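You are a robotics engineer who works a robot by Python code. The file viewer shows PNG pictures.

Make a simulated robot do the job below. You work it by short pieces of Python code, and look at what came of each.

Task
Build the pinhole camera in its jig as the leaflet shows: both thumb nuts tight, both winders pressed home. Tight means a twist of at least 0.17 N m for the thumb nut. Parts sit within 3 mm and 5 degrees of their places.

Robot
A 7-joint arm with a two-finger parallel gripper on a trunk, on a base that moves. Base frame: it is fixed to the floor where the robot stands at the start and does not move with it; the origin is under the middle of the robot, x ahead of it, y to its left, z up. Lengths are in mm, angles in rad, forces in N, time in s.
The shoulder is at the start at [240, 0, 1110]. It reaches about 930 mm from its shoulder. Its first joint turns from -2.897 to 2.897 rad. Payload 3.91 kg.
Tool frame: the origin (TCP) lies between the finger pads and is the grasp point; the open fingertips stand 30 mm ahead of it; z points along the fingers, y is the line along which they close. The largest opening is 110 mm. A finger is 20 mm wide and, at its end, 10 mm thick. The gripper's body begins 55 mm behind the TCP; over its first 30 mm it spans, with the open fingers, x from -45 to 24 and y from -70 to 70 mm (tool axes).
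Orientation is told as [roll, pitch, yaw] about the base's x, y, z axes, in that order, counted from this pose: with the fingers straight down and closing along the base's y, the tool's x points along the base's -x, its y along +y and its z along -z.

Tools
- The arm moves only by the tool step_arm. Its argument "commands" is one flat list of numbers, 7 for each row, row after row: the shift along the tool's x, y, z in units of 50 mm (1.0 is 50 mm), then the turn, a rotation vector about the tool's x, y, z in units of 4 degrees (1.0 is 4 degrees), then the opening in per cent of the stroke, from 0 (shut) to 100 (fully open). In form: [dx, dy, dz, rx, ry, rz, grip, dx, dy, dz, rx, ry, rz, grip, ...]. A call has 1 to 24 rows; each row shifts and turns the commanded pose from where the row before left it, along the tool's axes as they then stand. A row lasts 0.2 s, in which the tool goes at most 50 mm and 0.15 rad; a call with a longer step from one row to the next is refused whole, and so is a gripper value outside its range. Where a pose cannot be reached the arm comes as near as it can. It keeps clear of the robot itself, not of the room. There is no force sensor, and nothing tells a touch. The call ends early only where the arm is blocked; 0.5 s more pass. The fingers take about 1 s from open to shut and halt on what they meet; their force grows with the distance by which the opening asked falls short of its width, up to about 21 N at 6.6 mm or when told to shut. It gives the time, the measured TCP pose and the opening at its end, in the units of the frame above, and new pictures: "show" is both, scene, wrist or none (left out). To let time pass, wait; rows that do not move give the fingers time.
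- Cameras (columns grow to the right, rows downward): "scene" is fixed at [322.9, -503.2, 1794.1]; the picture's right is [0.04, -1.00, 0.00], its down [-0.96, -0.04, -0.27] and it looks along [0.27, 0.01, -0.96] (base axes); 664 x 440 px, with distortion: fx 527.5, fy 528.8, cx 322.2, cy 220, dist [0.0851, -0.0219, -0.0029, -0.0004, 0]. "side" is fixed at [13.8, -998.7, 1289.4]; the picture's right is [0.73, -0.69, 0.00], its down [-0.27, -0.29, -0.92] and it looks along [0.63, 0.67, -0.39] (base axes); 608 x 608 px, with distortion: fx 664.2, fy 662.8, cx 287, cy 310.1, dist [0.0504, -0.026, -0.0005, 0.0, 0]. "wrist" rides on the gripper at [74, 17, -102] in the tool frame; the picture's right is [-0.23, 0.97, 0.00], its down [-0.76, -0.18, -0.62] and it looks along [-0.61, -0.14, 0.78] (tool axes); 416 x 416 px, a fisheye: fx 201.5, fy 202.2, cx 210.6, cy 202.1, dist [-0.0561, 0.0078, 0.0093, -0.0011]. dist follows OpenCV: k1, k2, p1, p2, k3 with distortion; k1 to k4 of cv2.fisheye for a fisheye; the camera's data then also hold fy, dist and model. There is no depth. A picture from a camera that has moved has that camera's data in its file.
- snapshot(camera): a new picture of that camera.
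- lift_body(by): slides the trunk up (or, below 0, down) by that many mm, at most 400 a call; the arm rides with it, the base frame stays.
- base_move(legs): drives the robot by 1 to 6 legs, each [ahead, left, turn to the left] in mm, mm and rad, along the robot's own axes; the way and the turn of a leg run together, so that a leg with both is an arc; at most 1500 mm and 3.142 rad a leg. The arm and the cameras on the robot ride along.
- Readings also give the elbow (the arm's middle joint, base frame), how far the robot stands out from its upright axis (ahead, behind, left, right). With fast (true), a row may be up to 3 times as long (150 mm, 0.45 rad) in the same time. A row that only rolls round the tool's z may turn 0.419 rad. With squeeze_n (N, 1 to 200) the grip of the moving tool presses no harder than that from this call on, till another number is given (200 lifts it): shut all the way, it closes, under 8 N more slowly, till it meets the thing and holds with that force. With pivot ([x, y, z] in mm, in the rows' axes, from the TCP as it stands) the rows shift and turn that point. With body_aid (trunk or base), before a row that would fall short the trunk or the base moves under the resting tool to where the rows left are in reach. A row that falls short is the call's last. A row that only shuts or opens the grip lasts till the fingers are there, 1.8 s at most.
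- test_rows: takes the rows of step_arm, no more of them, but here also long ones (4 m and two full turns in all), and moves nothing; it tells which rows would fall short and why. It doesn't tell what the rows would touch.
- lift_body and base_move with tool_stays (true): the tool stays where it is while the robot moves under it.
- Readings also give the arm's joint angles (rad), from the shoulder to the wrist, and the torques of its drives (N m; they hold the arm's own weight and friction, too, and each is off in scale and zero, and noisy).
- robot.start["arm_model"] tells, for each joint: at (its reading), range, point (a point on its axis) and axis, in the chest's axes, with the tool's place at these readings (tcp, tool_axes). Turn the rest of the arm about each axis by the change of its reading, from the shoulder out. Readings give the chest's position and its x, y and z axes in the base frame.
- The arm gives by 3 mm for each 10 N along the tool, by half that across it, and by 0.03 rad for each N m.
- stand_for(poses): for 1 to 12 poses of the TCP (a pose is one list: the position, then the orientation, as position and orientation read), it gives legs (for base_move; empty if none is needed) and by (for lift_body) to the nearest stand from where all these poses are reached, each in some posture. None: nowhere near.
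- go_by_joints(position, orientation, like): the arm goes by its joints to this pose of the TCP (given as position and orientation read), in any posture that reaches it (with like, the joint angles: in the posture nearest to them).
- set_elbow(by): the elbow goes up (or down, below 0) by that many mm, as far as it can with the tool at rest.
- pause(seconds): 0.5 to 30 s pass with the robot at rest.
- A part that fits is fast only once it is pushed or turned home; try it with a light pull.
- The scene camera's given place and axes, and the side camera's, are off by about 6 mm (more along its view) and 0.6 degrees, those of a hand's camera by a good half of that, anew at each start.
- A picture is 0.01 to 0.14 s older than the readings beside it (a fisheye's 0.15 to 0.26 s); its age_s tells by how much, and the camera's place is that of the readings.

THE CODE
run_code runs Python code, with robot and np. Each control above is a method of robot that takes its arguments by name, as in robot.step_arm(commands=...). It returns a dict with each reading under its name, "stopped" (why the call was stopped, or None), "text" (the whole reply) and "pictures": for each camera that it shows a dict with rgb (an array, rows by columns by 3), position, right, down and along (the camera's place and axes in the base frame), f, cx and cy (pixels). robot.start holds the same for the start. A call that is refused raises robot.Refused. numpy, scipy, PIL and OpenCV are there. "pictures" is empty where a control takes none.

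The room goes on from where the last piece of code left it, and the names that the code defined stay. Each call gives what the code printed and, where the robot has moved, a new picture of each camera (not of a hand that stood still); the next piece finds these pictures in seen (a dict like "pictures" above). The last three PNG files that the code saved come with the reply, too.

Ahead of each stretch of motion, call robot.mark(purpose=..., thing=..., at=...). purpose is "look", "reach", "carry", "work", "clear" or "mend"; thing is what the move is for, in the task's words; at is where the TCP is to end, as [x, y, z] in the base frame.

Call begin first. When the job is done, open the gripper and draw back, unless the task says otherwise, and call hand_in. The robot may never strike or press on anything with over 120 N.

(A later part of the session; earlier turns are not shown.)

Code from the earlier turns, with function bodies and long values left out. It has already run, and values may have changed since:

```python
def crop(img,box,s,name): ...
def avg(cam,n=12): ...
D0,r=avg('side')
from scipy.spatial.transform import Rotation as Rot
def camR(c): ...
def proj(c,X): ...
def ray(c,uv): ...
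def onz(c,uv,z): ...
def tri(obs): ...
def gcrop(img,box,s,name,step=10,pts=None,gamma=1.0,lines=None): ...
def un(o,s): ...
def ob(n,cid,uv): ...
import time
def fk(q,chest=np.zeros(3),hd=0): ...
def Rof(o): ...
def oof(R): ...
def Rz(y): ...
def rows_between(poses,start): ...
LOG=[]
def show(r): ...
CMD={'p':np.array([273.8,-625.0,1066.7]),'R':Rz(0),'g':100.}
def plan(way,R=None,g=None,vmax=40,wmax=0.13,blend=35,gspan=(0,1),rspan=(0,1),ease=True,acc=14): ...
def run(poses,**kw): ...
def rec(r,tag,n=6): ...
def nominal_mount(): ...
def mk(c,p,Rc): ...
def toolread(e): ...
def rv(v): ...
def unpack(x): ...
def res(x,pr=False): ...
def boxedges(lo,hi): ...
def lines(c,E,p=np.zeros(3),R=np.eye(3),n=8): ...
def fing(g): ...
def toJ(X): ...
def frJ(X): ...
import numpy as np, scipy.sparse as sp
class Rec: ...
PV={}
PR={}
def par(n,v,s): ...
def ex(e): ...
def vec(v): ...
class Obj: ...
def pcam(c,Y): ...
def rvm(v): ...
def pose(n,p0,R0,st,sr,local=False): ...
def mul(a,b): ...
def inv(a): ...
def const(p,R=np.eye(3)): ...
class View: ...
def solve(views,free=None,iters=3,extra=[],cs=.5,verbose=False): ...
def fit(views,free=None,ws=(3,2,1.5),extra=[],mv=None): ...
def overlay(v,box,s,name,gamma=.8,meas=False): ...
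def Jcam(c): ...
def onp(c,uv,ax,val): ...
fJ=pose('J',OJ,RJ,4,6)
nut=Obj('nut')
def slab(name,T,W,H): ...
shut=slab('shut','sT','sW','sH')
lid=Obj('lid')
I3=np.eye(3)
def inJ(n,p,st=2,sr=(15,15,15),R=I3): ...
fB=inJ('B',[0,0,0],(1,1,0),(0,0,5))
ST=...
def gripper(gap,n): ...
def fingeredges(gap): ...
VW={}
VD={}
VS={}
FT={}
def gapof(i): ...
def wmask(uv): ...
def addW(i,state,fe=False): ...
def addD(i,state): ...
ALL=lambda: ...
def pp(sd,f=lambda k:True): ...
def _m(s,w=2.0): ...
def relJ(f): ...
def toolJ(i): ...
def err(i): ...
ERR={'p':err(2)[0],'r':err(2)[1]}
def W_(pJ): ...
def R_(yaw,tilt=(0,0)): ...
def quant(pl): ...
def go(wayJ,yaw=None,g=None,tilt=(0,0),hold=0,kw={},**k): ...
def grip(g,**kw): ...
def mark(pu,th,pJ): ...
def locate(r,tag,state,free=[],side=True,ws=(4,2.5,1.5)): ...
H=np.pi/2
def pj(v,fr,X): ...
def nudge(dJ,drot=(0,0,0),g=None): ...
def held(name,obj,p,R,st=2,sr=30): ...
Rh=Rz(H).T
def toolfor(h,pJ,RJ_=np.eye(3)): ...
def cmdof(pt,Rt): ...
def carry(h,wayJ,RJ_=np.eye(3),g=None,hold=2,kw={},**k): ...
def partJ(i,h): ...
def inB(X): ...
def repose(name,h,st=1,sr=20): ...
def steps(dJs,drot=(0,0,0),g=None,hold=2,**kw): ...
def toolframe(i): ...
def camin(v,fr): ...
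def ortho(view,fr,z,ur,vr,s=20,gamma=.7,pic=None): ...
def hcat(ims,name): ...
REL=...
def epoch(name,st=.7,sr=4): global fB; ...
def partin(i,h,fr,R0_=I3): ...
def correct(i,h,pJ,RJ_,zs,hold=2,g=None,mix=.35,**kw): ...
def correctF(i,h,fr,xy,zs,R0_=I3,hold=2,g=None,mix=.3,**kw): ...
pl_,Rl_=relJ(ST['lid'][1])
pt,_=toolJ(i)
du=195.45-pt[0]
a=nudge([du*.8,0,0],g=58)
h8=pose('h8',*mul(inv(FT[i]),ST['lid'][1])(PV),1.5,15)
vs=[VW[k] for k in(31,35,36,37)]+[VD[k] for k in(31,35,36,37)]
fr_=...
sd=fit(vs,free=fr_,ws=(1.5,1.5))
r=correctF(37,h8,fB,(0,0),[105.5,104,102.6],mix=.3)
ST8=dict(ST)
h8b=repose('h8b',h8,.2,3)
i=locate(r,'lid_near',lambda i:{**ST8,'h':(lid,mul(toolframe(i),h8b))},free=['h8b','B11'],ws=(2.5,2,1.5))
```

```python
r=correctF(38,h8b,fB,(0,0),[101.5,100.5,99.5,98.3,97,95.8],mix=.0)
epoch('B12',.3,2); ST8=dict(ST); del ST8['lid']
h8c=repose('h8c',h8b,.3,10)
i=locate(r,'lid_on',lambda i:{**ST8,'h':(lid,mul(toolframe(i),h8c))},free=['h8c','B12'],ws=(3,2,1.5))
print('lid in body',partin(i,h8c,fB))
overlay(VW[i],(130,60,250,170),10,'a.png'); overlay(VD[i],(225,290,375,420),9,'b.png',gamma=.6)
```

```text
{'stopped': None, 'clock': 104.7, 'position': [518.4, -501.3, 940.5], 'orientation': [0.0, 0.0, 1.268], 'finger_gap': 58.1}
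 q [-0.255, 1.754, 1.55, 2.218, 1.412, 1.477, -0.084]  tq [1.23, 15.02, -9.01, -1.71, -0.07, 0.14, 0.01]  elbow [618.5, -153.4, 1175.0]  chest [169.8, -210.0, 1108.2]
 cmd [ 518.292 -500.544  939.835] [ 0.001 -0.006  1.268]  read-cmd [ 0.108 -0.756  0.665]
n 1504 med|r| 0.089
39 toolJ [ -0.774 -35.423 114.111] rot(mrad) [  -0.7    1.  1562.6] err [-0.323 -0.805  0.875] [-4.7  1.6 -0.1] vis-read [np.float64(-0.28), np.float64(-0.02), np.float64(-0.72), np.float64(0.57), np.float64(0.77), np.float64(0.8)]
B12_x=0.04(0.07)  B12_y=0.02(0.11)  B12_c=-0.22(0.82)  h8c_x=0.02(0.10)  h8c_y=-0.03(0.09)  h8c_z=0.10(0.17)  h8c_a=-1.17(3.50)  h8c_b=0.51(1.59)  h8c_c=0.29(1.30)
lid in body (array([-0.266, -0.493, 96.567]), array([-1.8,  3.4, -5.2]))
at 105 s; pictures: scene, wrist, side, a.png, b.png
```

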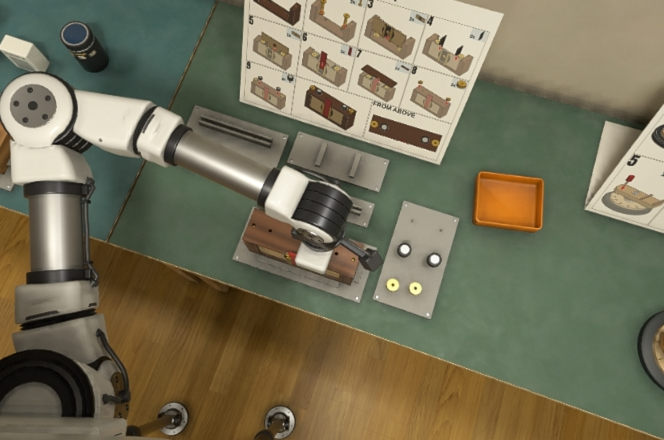

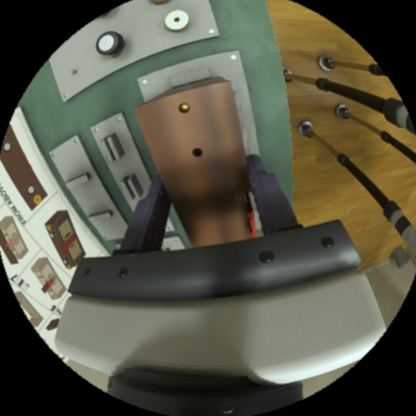

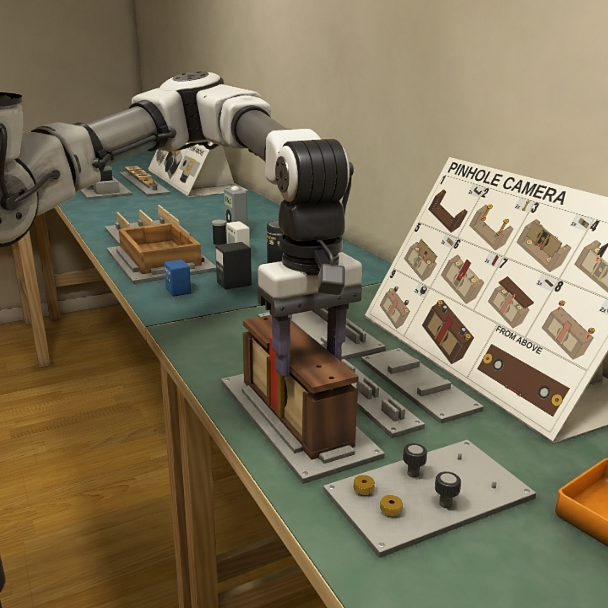

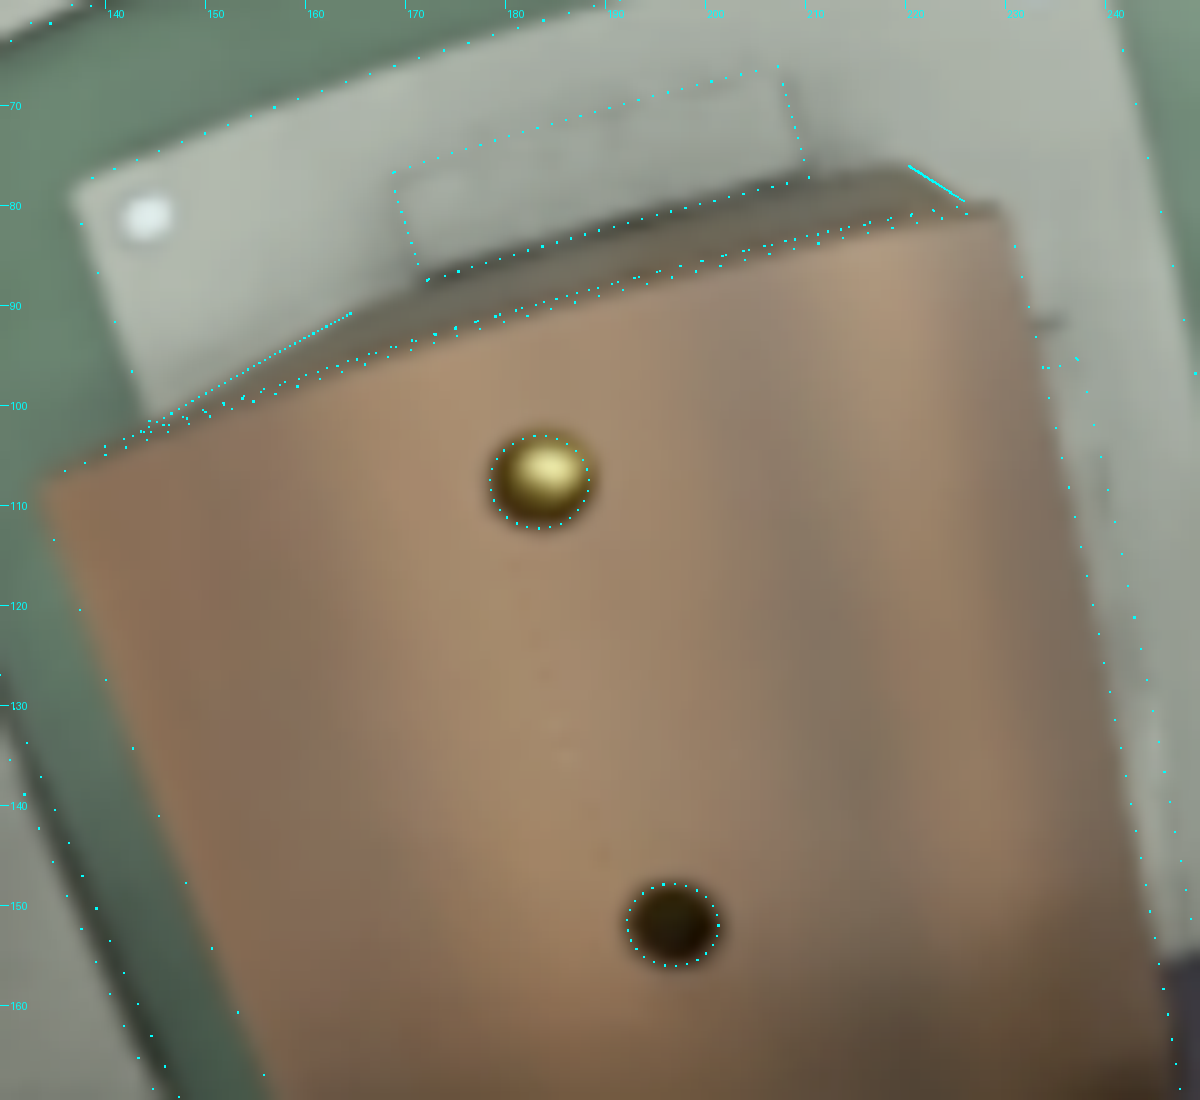

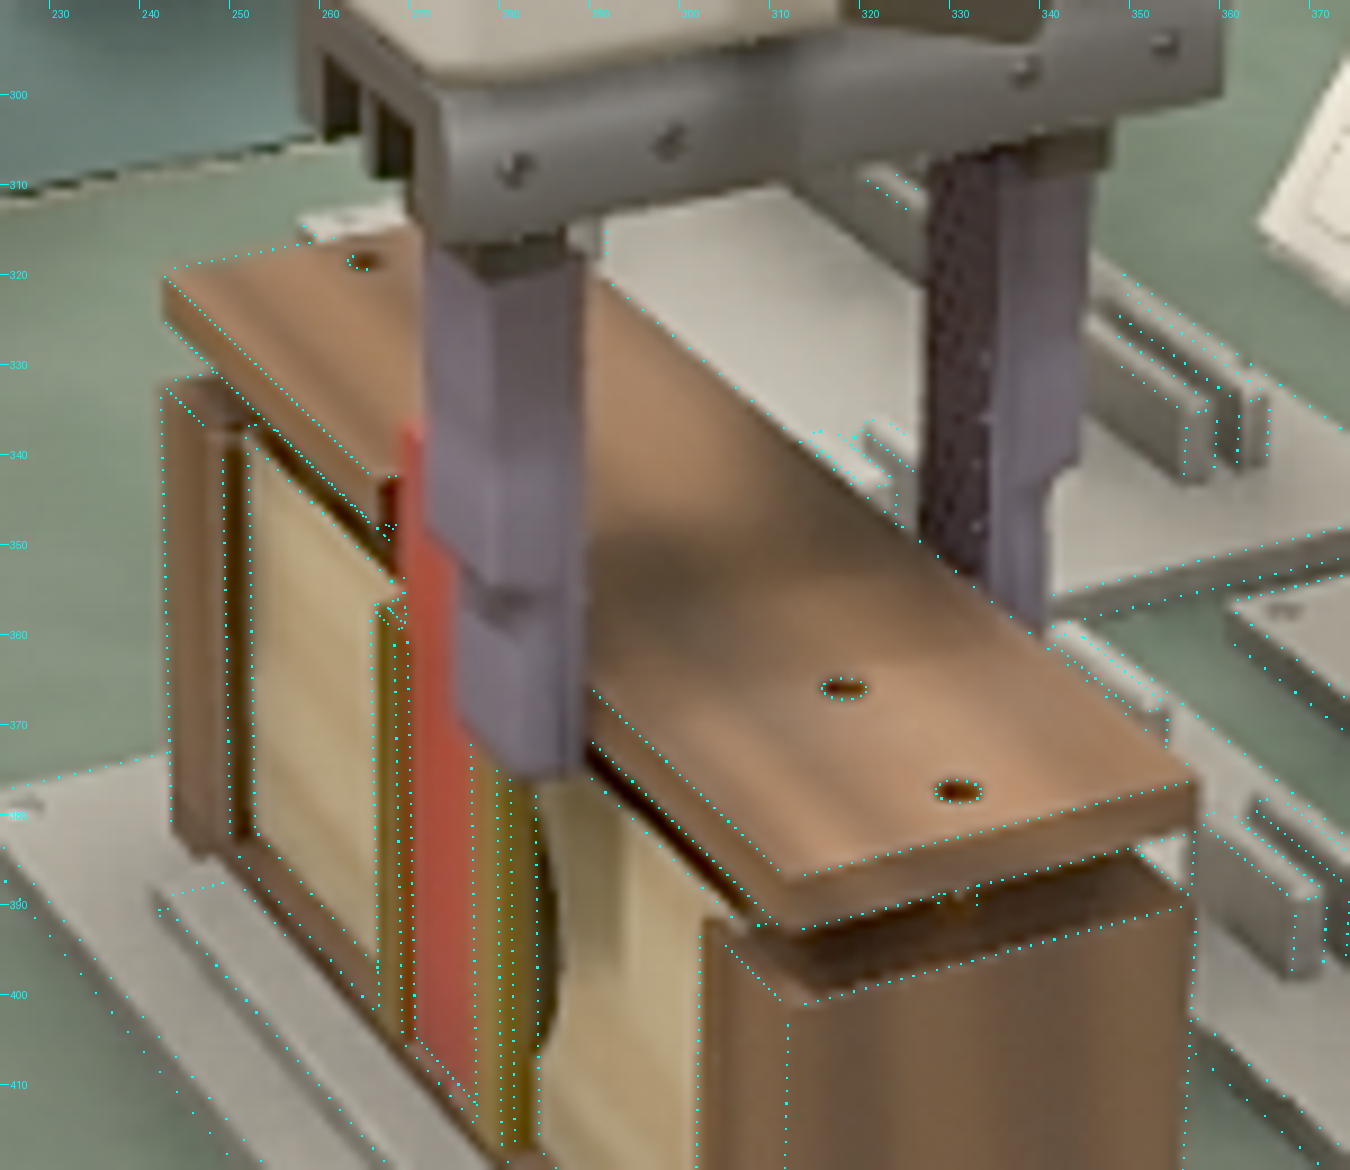

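```python
r=steps([[.2,.35,z] for z in(-1.5,-3.5,-6,-8.5,-10.3,-11.6)],drot=(0,0,.002))
epoch('B13',.3,2); ST8=dict(ST); del ST8['lid']
h8d=repose('h8d',h8c,.5,10)
i=locate(r,'lid_down',lambda i:{**ST8,'h':(lid,mul(toolframe(i),h8d))},free=['h8d','B13'],ws=(3,2,1.5))
print('lid in body',partin(i,h8d,fB))
overlay(VW[i],(130,60,250,170),10,'a.png'); gcrop(LOG[i]['D']['rgb'],(225,290,375,420),9,'b.png',gamma=.6)
```

```text
{'stopped': None, 'clock': 106.4, 'position': [519.2, -501.2, 930.9], 'orientation': [0.0, 0.0, 1.268], 'finger_gap': 58.1}
 q [-0.251, 1.71, 1.583, 2.22, 1.468, 1.477, -0.091]  tq [1.27, 13.96, -7.11, -1.04, 0.0, -0.09, 0.02]  elbow [625.9, -155.7, 1161.9]  chest [170.8, -209.2, 1115.6]
 cmd [ 518.572 -500.242  928.235] [ 0.001 -0.006  1.27 ]  read-cmd [ 0.628 -0.958  2.665]
n 1371 med|r| 0.081
40 toolJ [ -0.161 -35.34  103.468] rot(mrad) [  -0.8    1.1 1562.9] err [-0.005 -1.183  1.831] [-4.8  1.5 -1.8] vis-read [np.float64(-0.2), np.float64(-1.07), np.float64(-0.28), np.float64(-0.15), np.float64(0.05), np.float64(0.93)]
B13_x=0.30(0.08)  B13_y=0.07(0.14)  B13_c=-2.43(0.91)  h8d_x=0.30(0.12)  h8d_y=0.05(0.13)  h8d_z=-0.22(0.22)  h8d_a=-1.10(3.92)  h8d_b=-0.16(1.96)  h8d_c=0.81(1.79)
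lid in body (array([-0.014, -0.78 , 86.137]), array([-1.8,  4.4, -3.3]))
at 106 s; pictures: scene, wrist, side, a.png, b.png
```

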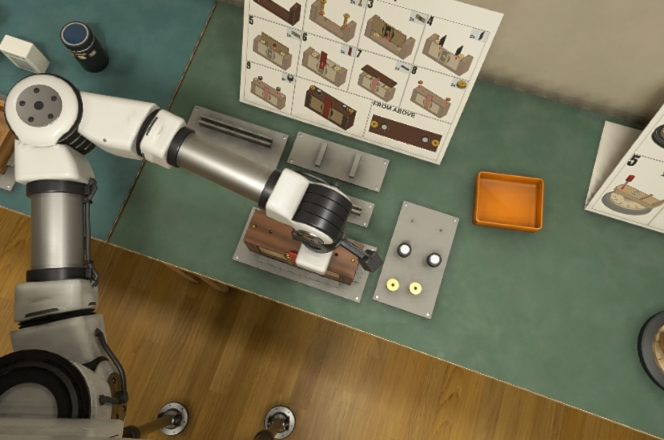

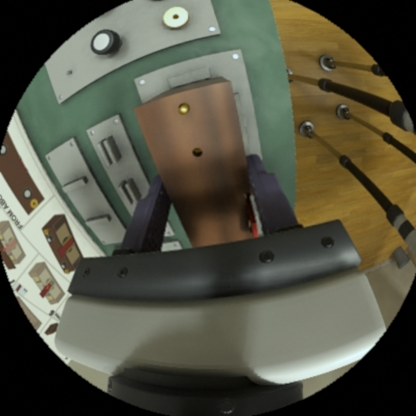

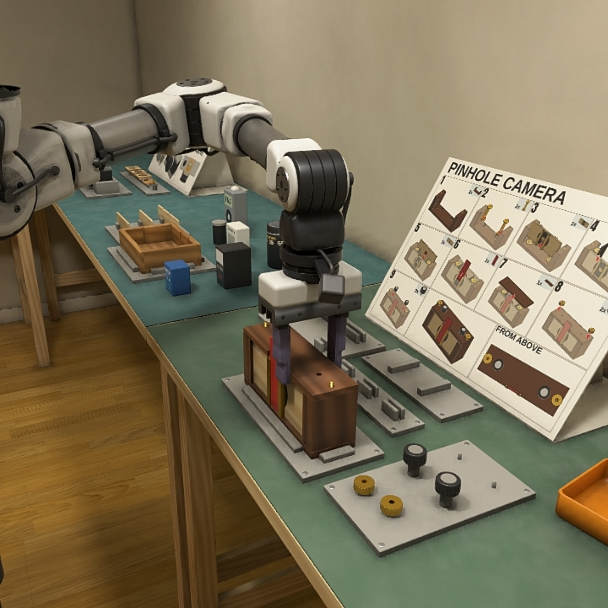

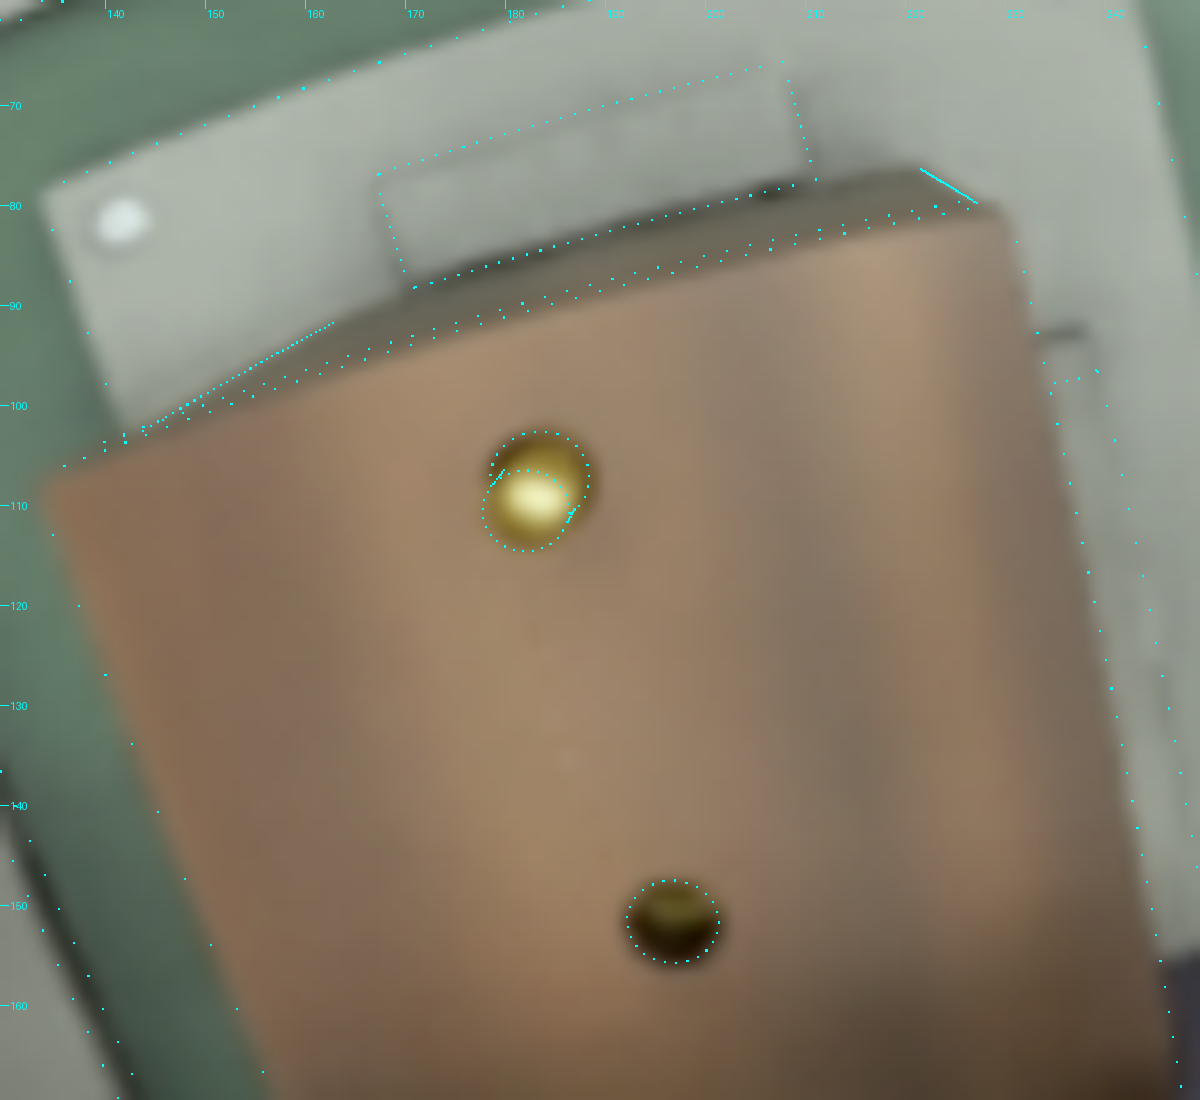

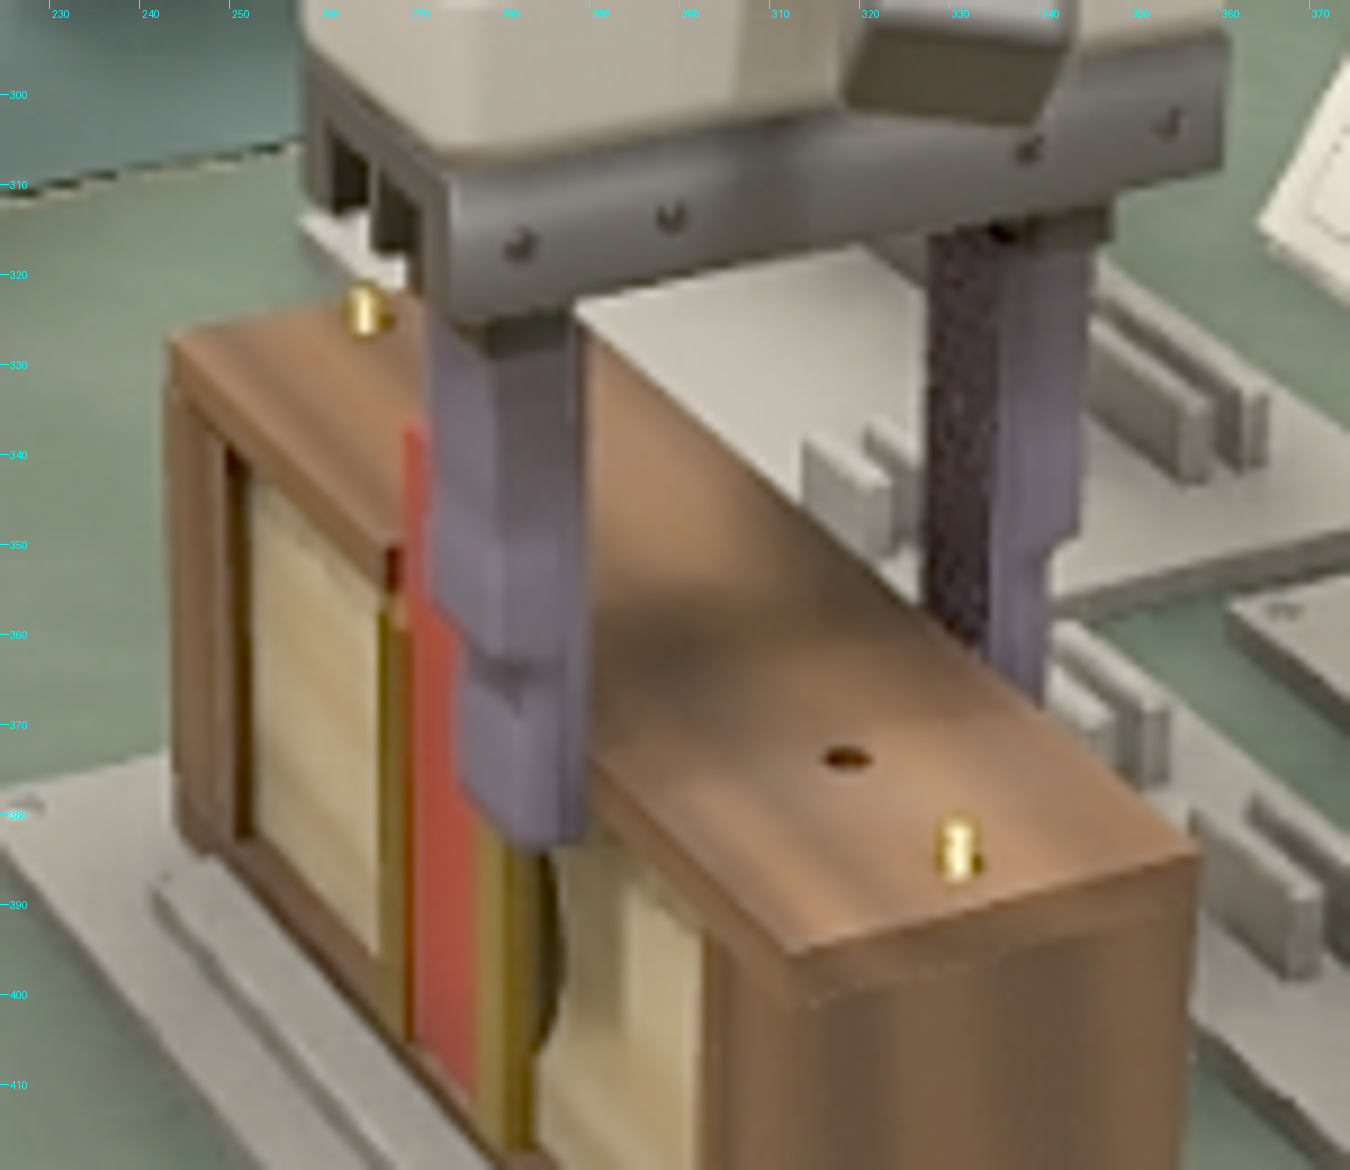

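```python
mark('clear','lid',[0,-35,140])
r=grip(64)
pn=relJ(ST['n1'][1])[0]; print(pn)
mark('reach','thumb nut',[pn[0],pn[1],33.5])
ERR.update(p=np.array([0,-.6,.2]),r=np.array([-.003,.001,0]))
r=go([[0,-35,142],[pn[0],pn[1],142],[pn[0],pn[1],36]],H+np.radians(8),g=33,gspan=(.3,.55),hold=2,blend=22,rspan=(.2,.7))
REL['lid']=(lid,pose('lidR',[0,0,85.8],I3,(.5,.5,.4),(2,2,4)))
epoch('B14',.3,2)
i=locate(r,'n1_at',ST,free=['B14','lidR','n1','n2'],ws=(3,2,1.5))
print(relJ(ST['n1'][1])[0],relJ(ST['n2'][1])[0])
overlay(VW[i],(130,70,290,230),8,'a.png'); gcrop(D0['rgb'],(345,465,410,525),18,'b.png',gamma=.6,step=5)
```

```text
{'stopped': None, 'clock': 107.2, 'position': [517.8, -500.4, 928.3], 'orientation': [0.0, 0.0, 1.268], 'finger_gap': 70.2}
 q [-0.25, 1.709, 1.588, 2.222, 1.471, 1.473, -0.093]  tq [1.24, 15.23, -9.41, -1.12, 0.05, 0.12, -0.01]  elbow [620.5, -155.6, 1165.8]  chest [171.0, -209.4, 1115.4]
 cmd [ 518.572 -500.242  928.235] [ 0.001 -0.006  1.27 ]  read-cmd [-0.772 -0.158  0.065]
[  -5.046 -171.648   12.369]
{'stopped': None, 'clock': 109.7, 'position': [474.8, -629.4, 861.8], 'orientation': [0.003, 0.0, 1.417], 'finger_gap': 36.0}
 q [0.169, 1.651, 1.756, 1.925, 1.557, 1.37, -0.361]  tq [1.17, 17.02, -9.77, -0.75, 0.09, 0.01, -0.05]  elbow [616.3, -305.1, 1137.8]  chest [171.1, -209.5, 1115.5]
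 cmd [ 474.245 -629.699  862.17 ] [ 0.001 -0.005  1.416]  read-cmd [ 0.555  0.299 -0.37 ]
n 1121 med|r| 0.111
41 toolJ [  -5.124 -171.205   35.076] rot(mrad) [   0.8   -1.  1712.4] err [ 0.053 -0.152 -0.723] [-1.9  1.7  2. ] vis-read [np.float64(-0.84), np.float64(0.67), np.float64(-0.66), np.float64(1.41), np.float64(0.99), np.float64(2.08)]
n1_x=-1.04(0.21)  n1_y=-0.29(0.31)  n1_z=0.04(0.37)  n1_a=0.01(2.97)  n1_b=0.04(2.99)  n2_x=-0.65(0.10)  n2_y=0.63(0.13)  n2_z=-0.59(0.23)  n2_a=0.74(2.96)  n2_b=-0.69(2.95)  lidR_x=0.33(0.23)  lidR_y=-0.11(0.41)  lidR_z=0.00(0.24)  lidR_a=-0.30(1.58)  lidR_b=0.35(1.86)  lidR_c=-2.20(2.37)  B14_x=0.05(0.12)  B14_y=0.06(0.23)  B14_c=0.07(1.11)
[  -5.344 -172.085   12.738] [   2.445 -211.771   12.115]
at 110 s; pictures: scene, wrist, side, a.png, b.png
```

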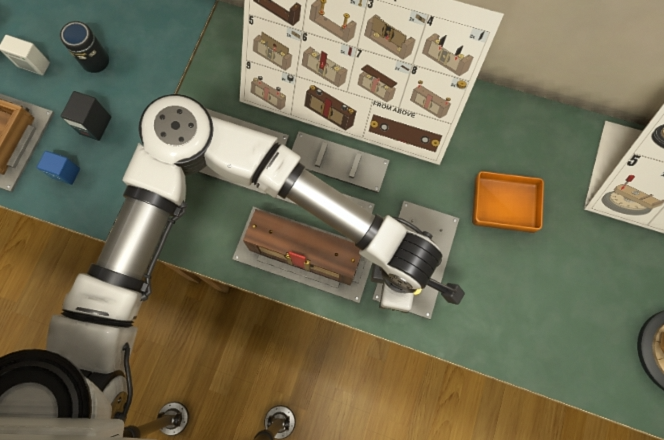

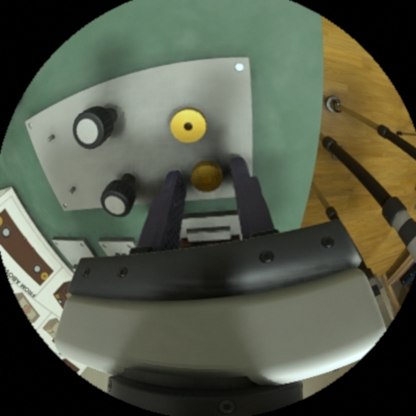

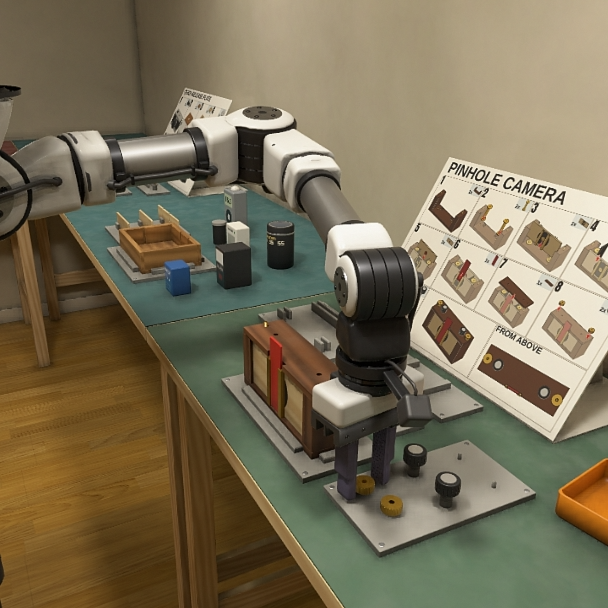

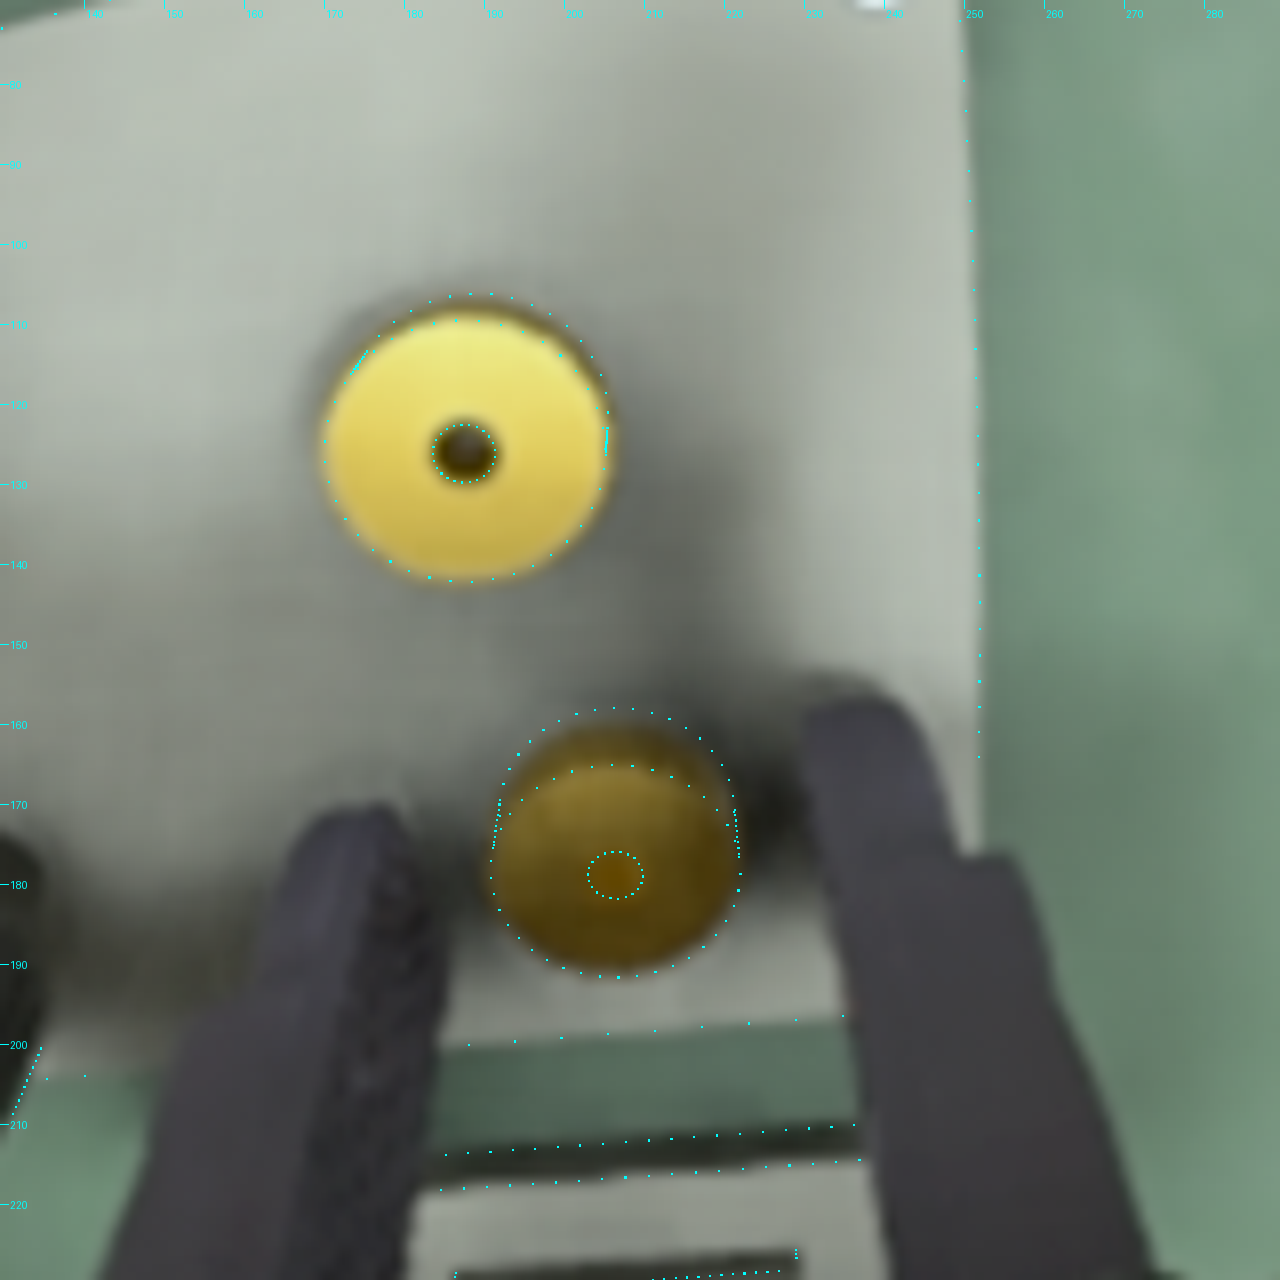

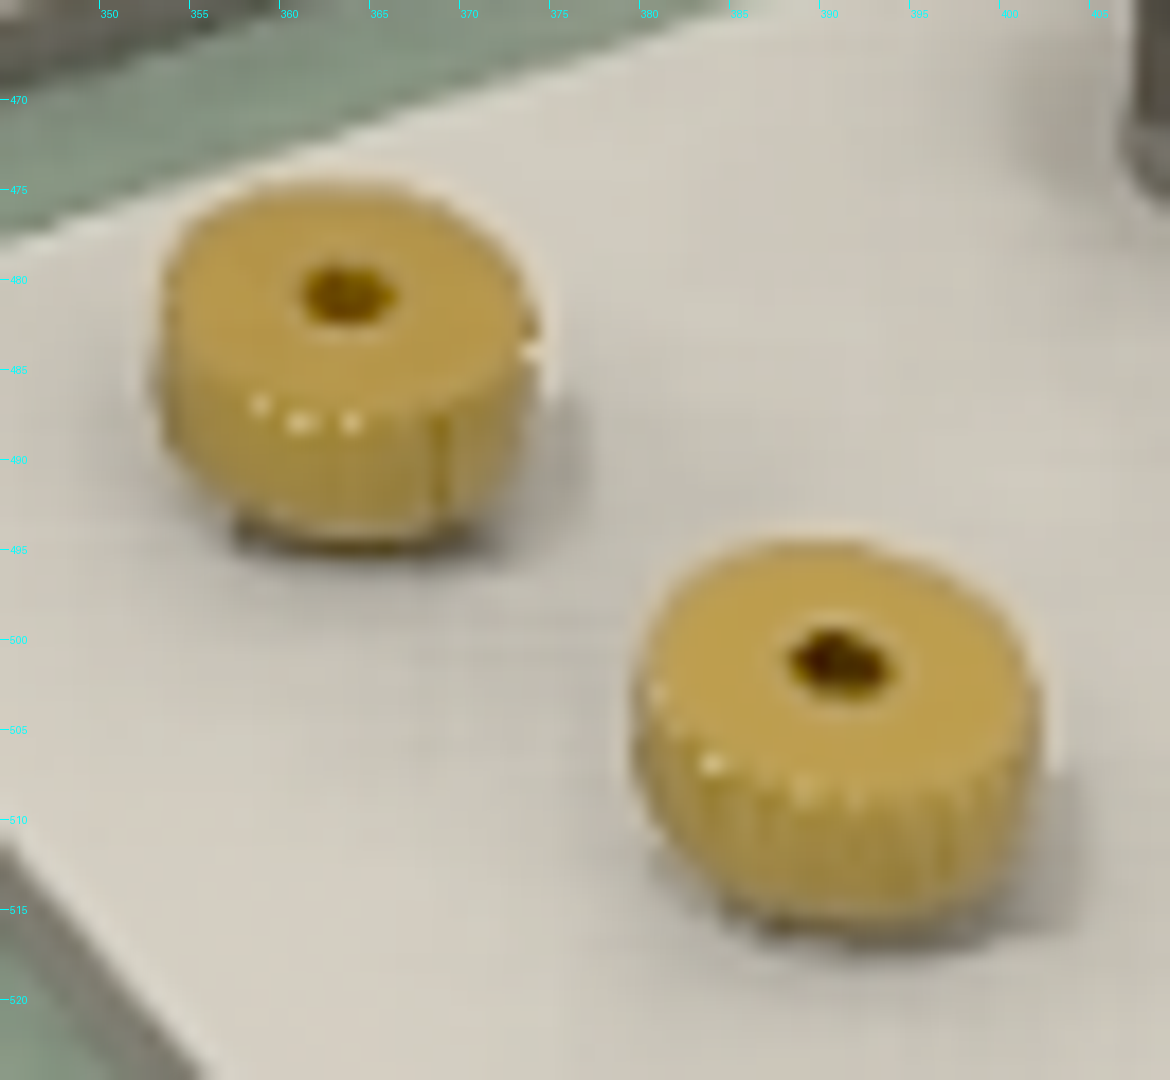

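```python
par('nH',8,.7); par('nC',7.5,1); par('nT',12.2,0)
nut.cyl(0,0,'-nT','-nH','nC',top=False,bot=True,tag='!')
vs=[VW[41],VD[41],VD[0],VS[0],VW[4],VW[8],VW[9],VW[10]]
sd=fit(vs,free=set(FT[41].keys)|{k for k in PV if k.startswith(('n1_','n2_'))}|{'nH','nR','nh'},ws=(2,1.5)); pp(sd)
pn=relJ(ST['n1'][1])[0]; pt,_=toolJ(41); print(pn,pt)
d=pn-pt
a=nudge([d[0],d[1],-2.3],g=26); r=run([a,a,(a[0],a[1],0)])
sR=inB([0,-90,0]); print(sR)
mark('carry','thumb nut',[sR[0],sR[1],119])
ERR.update(p=np.array([0,-.5,.2]),r=np.array([-.002,.001,0]))
YS=np.radians(238)
r=go([[pn[0],pn[1],142],[sR[0],sR[1],142],[sR[0],sR[1],129]],YS,hold=2,blend=20,rspan=(.28,.97),wmax=.145)
ST9=dict(ST); del ST9['n1']
h9=pose('h9',[0,0,20.4],Rh,1.5,(20,20,0))
i=locate(r,'n1_over',lambda i:{**ST9,'h':(nut,mul(toolframe(i),h9))},free=['h9','B14'],ws=(4,3,2,1.5))
print('nut in body',partin(i,h9,fB)[0],partin(i,h9,fB)[1])
overlay(VW[i],(150,110,270,230),10,'a.png'); overlay(VD[i],(290,330,375,420),12,'b.png',gamma=.7)
```

```text
n 6297 med|r| 0.112
nR=11.01(0.03)  nH=8.57(0.15)  nh=2.36(0.05)  n1_x=-0.71(0.06)  n1_y=0.07(0.07)  n1_z=-0.41(0.10)  n1_a=-0.13(2.93)  n1_b=-0.07(2.94)  n2_x=-0.75(0.05)  n2_y=0.49(0.06)  n2_z=-0.36(0.10)  n2_a=0.70(2.94)  n2_b=-0.13(2.92)  T41_x=-0.84(0.07)  T41_y=0.67(0.06)  T41_z=-0.67(0.10)  T41_a=1.48(0.93)  T41_b=0.90(0.74)  T41_c=1.97(0.73)
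[  -5.009 -171.732   12.288] [  -5.127 -171.202   35.072]
{'stopped': None, 'clock': 110.7, 'position': [474.3, -629.3, 859.1], 'orientation': [0.003, 0.0, 1.417], 'finger_gap': 20.7}
 q [0.169, 1.648, 1.759, 1.925, 1.562, 1.368, -0.363]  tq [1.34, 17.29, -10.16, -0.78, 0.05, 0.12, 0.03]  elbow [616.2, -303.3, 1139.3]  chest [171.1, -209.5, 1115.5]
 cmd [ 474.202 -630.235  859.869] [ 0.001 -0.005  1.416]  read-cmd [ 0.098  0.935 -0.769]
[ -0.425 -89.516  -0.   ]
{'stopped': None, 'clock': 117.0, 'position': [501.7, -552.6, 955.6], 'orientation': [-0.005, -0.002, -2.423], 'finger_gap': 20.7}
 q [-0.089, 1.922, 1.634, 2.103, 1.29, 1.344, -2.693]  tq [0.97, 14.6, -9.08, -2.22, 0.03, 0.15, 0.02]  elbow [609.9, -215.4, 1230.3]  chest [169.1, -210.5, 1111.0]
 cmd [ 502.615 -552.746  955.304] [-0.003  0.003 -2.424]  read-cmd [-0.915  0.146  0.296]
n 1518 med|r| 0.113
42 toolJ [ -0.142 -88.71  129.696] rot(mrad) [   -5.6    -3.7 -2127.7] err [0.506 0.188 0.897] [-0.2  7.5  1.6] vis-read [np.float64(0.2), np.float64(0.71), np.float64(-0.4), np.float64(2.06), np.float64(2.2), np.float64(1.58)]
B14_x=-0.08(0.06)  B14_y=-0.10(0.11)  B14_c=-0.33(0.66)  h9_x=0.55(0.16)  h9_y=0.27(0.14)  h9_z=0.09(0.19)  h9_a=-7.32(15.68)  h9_b=9.05(16.30)
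nut in body [  0.822 -88.706 109.205] [  -4.2   -6.3 2590.5]
at 117 s; pictures: scene, wrist, side, a.png, b.png
```

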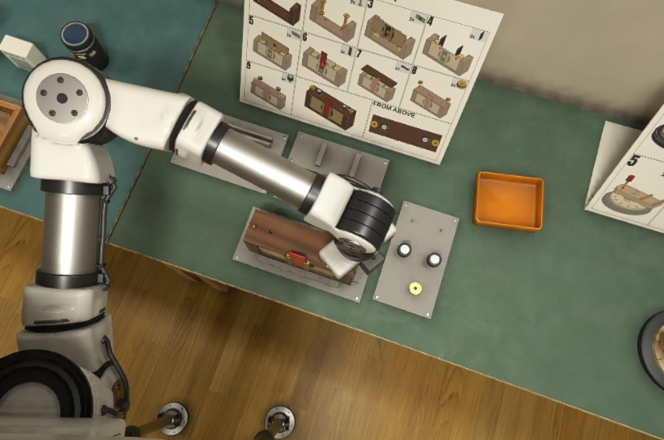

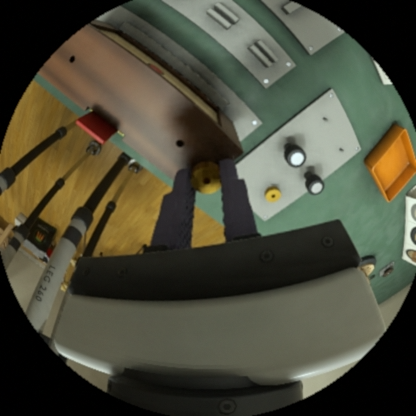

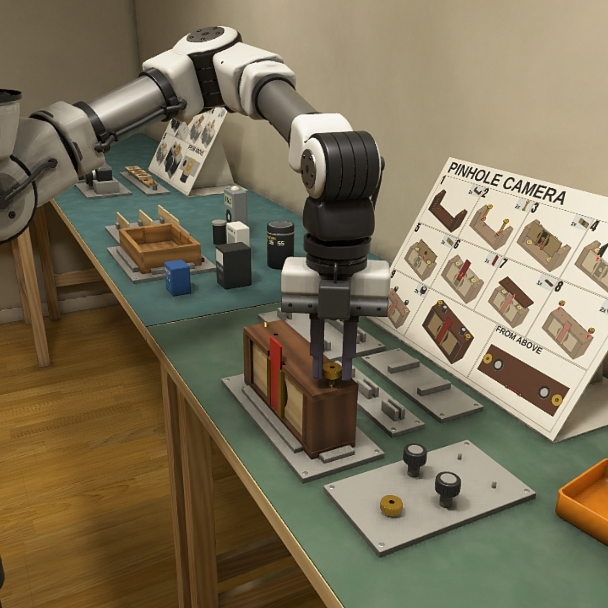

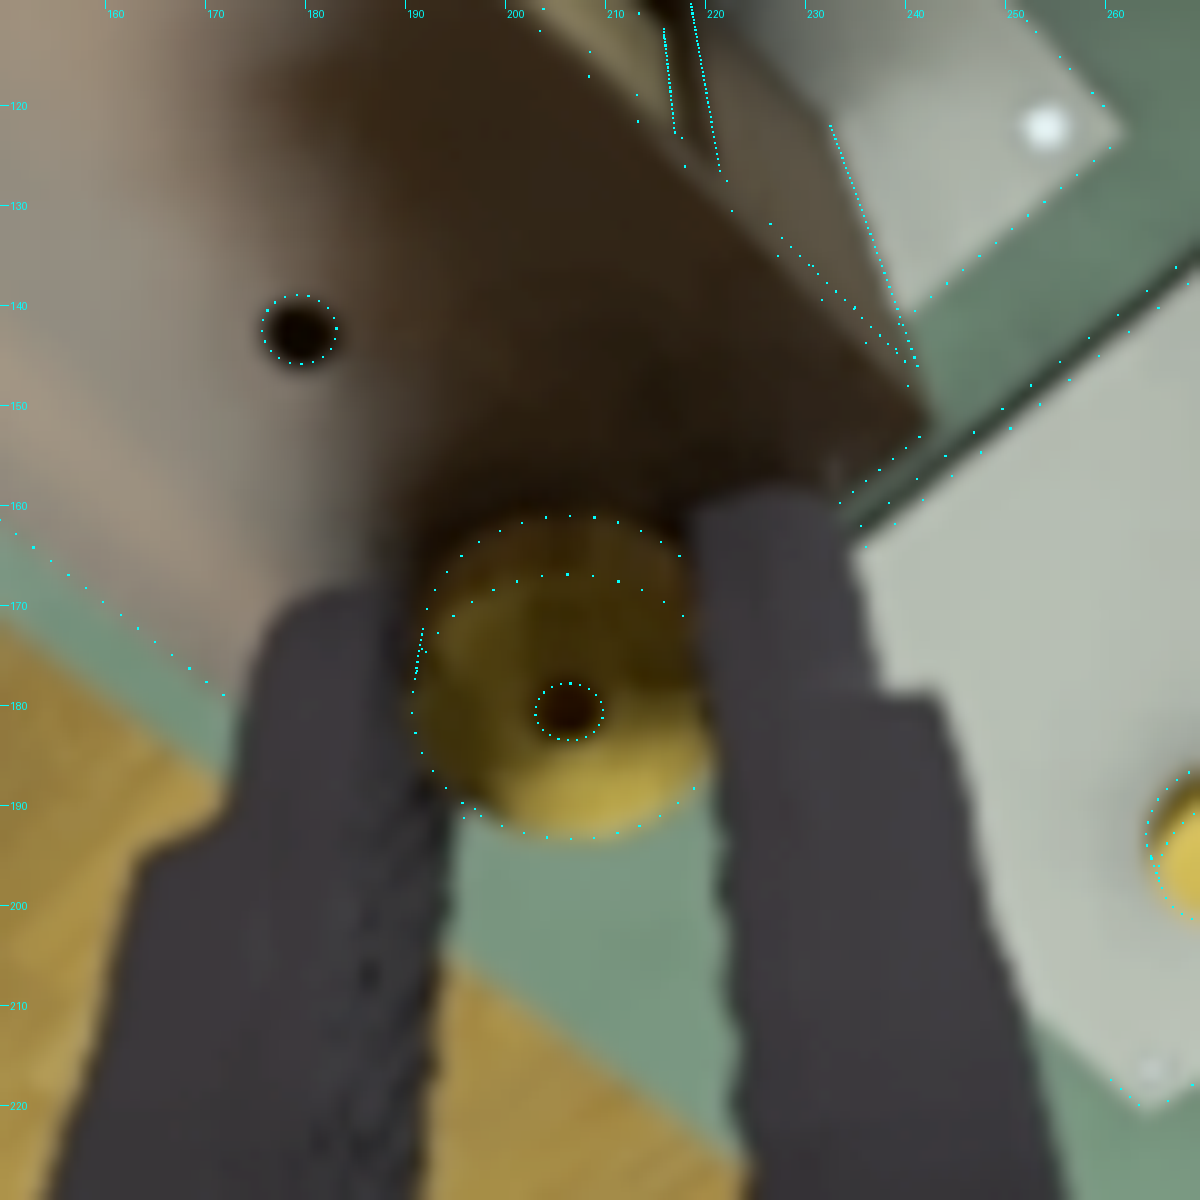

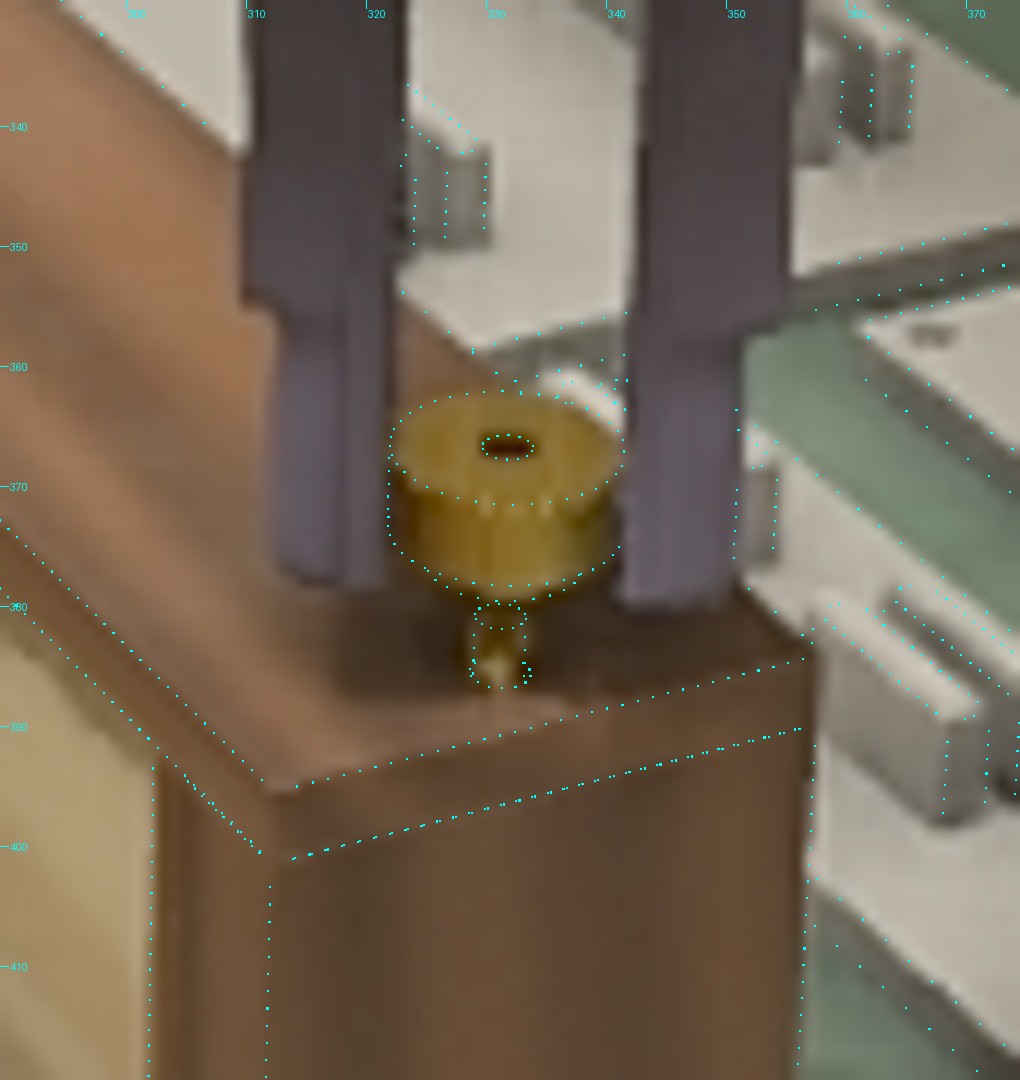

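```python
for k in('h9_a','h9_b'): PR[k]=(0,5)
for k in(20,24,25,33,34,39,40,19,29,30): VW.pop(k,None); VD.pop(k,None)
t=time.time(); sd=fit(ALL(),ws=(1.5,),mv=[VW[42],VD[42],VW[41],VD[41]]); print(time.time()-t)
pp(sd,lambda k:k[:2] in('M_','J_','h9','sv','sh','bh','bf','lt','nR','nH') or k[:3] in('B14','lid','T42'))
print(partin(42,h9,fB)[0],toolJ(42),err(42))
```

```text
n 42316 med|r| 0.097
27.644040822982788
bf=9.97(0.06)  bh=78.05(0.08)  sv=89.85(0.10)  sh=91.94(0.45)  nR=10.99(0.02)  nH=9.60(0.09)  lt=7.57(0.05)  J_x=0.03(0.23)  J_y=-0.04(0.25)  J_z=-0.48(0.32)  J_a=2.03(0.63)  J_b=0.70(0.61)  J_c=3.63(0.99)  M_x=-0.65(0.20)  M_y=3.18(0.12)  M_z=4.13(0.25)  M_a=-3.41(0.58)  M_b=0.66(0.62)  M_c=3.83(0.99)  sht_x=-0.34(0.15)  sht_y=0.27(0.10)  sht_z=0.00(0.01)  sht_a=-0.15(1.15)  sht_b=-31.54(1.33)  sht_c=-2.54(2.82)  lid_x=-0.89(0.19)  lid_y=-0.09(0.07)  lid_z=0.24(0.05)  lid_a=-0.30(0.49)  lid_b=-4.63(1.12)  lid_c=-0.95(0.54)  shR_x=0.00(0.48)  shR_y=0.49(0.52)  shR_z=0.89(0.22)  shR_a=-3.84(5.55)  shR_b=-4.86(5.28)  shR_c=3.16(4.86)  lidR_x=0.39(0.10)  lidR_y=-0.13(0.17)  lidR_z=0.17(0.13)  lidR_a=-0.74(0.97)  lidR_b=1.23(1.72)  lidR_c=-3.02(1.28)  B14_x=-0.18(0.08)  B14_y=-0.26(0.15)  B14_c=-0.22(0.67)  h9_x=0.64(0.23)  h9_y=0.16(0.16)  h9_z=0.09(0.29)  h9_a=-0.65(4.91)  h9_b=0.58(4.92)  T42_x=0.47(0.33)  T42_y=0.89(0.35)  T42_z=-0.55(0.25)  T42_a=1.21(1.14)  T42_b=1.24(1.17)  T42_c=1.10(0.57)
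[  0.897 -88.439 109.196] (array([ -0.129, -88.724, 129.688]), array([-0.005, -0.004, -2.129])) (array([0.776, 0.359, 0.747]), array([-0.001,  0.007,  0.001]))
at 117 s; pictures: none, as the robot has not moved
```

```python
def upright(i,h,fr):
    """orientation of the held round part stood upright in fr, keeping its spin"""
    p,R=mul(inv(fr),mul(FT[i],h))(PV); z=R[:,2]; ax=np.cross(z,[0,0,1.]); return Rot.from_rotvec(ax).as_matrix()@R
def correctF(i,h,fr,xy,zs,R0_=I3,hold=2,g=None,mix=.3,**kw):
    ep,er=err(i); ep=(1-mix)*ep+mix*np.array([0,-.5,.3]); er=(1-mix)*er; pl=[]
    pf,Rf=relJ(fr); p,R=fJ(PV)
    for z in zs:
        pt,Rt=toolfor(h,pf+Rf@np.array([xy[0],xy[1],z]),Rf@R0_)
        pl.append((p+R@pt-ep,Rot.from_rotvec(-er).as_matrix()@R@Rt,CMD['g'] if g is None else g))
    return run(pl+[pl[-1]]*hold,**kw)
r=correctF(42,h9,fB,(0.05,-89.85),[108,106.5,105.2,104.2,103.3,102.4],upright(42,h9,fB),mix=.25)
h9b=repose('h9b',h9,.4,(15,15,0)); epoch('B15',.2,1.5); ST9=dict(ST); del ST9['n1']
i=locate(r,'n1_on',lambda i:{**ST9,'h':(nut,mul(toolframe(i),h9b))},free=['h9b','B15'],ws=(3,2,1.5))
print('nut in body',partin(i,h9b,fB)[0])
overlay(VD[i],(300,345,365,405),16,'b.png',gamma=.7)
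```

```text
{'stopped': None, 'clock': 118.7, 'position': [500.3, -554.0, 950.0], 'orientation': [0.003, 0.004, -2.422], 'finger_gap': 20.7}
 q [-0.077, 1.918, 1.649, 2.11, 1.309, 1.333, -2.707]  tq [0.97, 15.3, -9.06, -2.48, 0.06, 0.13, -0.03]  elbow [612.0, -221.9, 1230.7]  chest [169.1, -210.5, 1111.0]
 cmd [ 501.473 -553.597  948.616] [-0.     0.004 -2.424]  read-cmd [-1.173 -0.403  1.384]
n 1522 med|r| 0.088
43 toolJ [ -1.409 -90.251 122.723] rot(mrad) [    1.7     3.5 -2129.1] err [0.245 0.134 0.469] [0.1 0.3 0.5] vis-read [np.float64(0.7), np.float64(0.74), np.float64(-0.7), np.float64(0.5), np.float64(1.79), np.float64(-0.71)]
h9b_x=0.04(0.14)  h9b_y=-0.05(0.14)  h9b_z=-0.00(0.15)  h9b_a=0.56(13.18)  h9b_b=0.69(11.83)  B15_x=-0.09(0.06)  B15_y=-0.04(0.10)  B15_c=-0.38(0.61)
nut in body [ -0.086 -89.815 102.242]
at 119 s; pictures: scene, wrist, side, b.png
```

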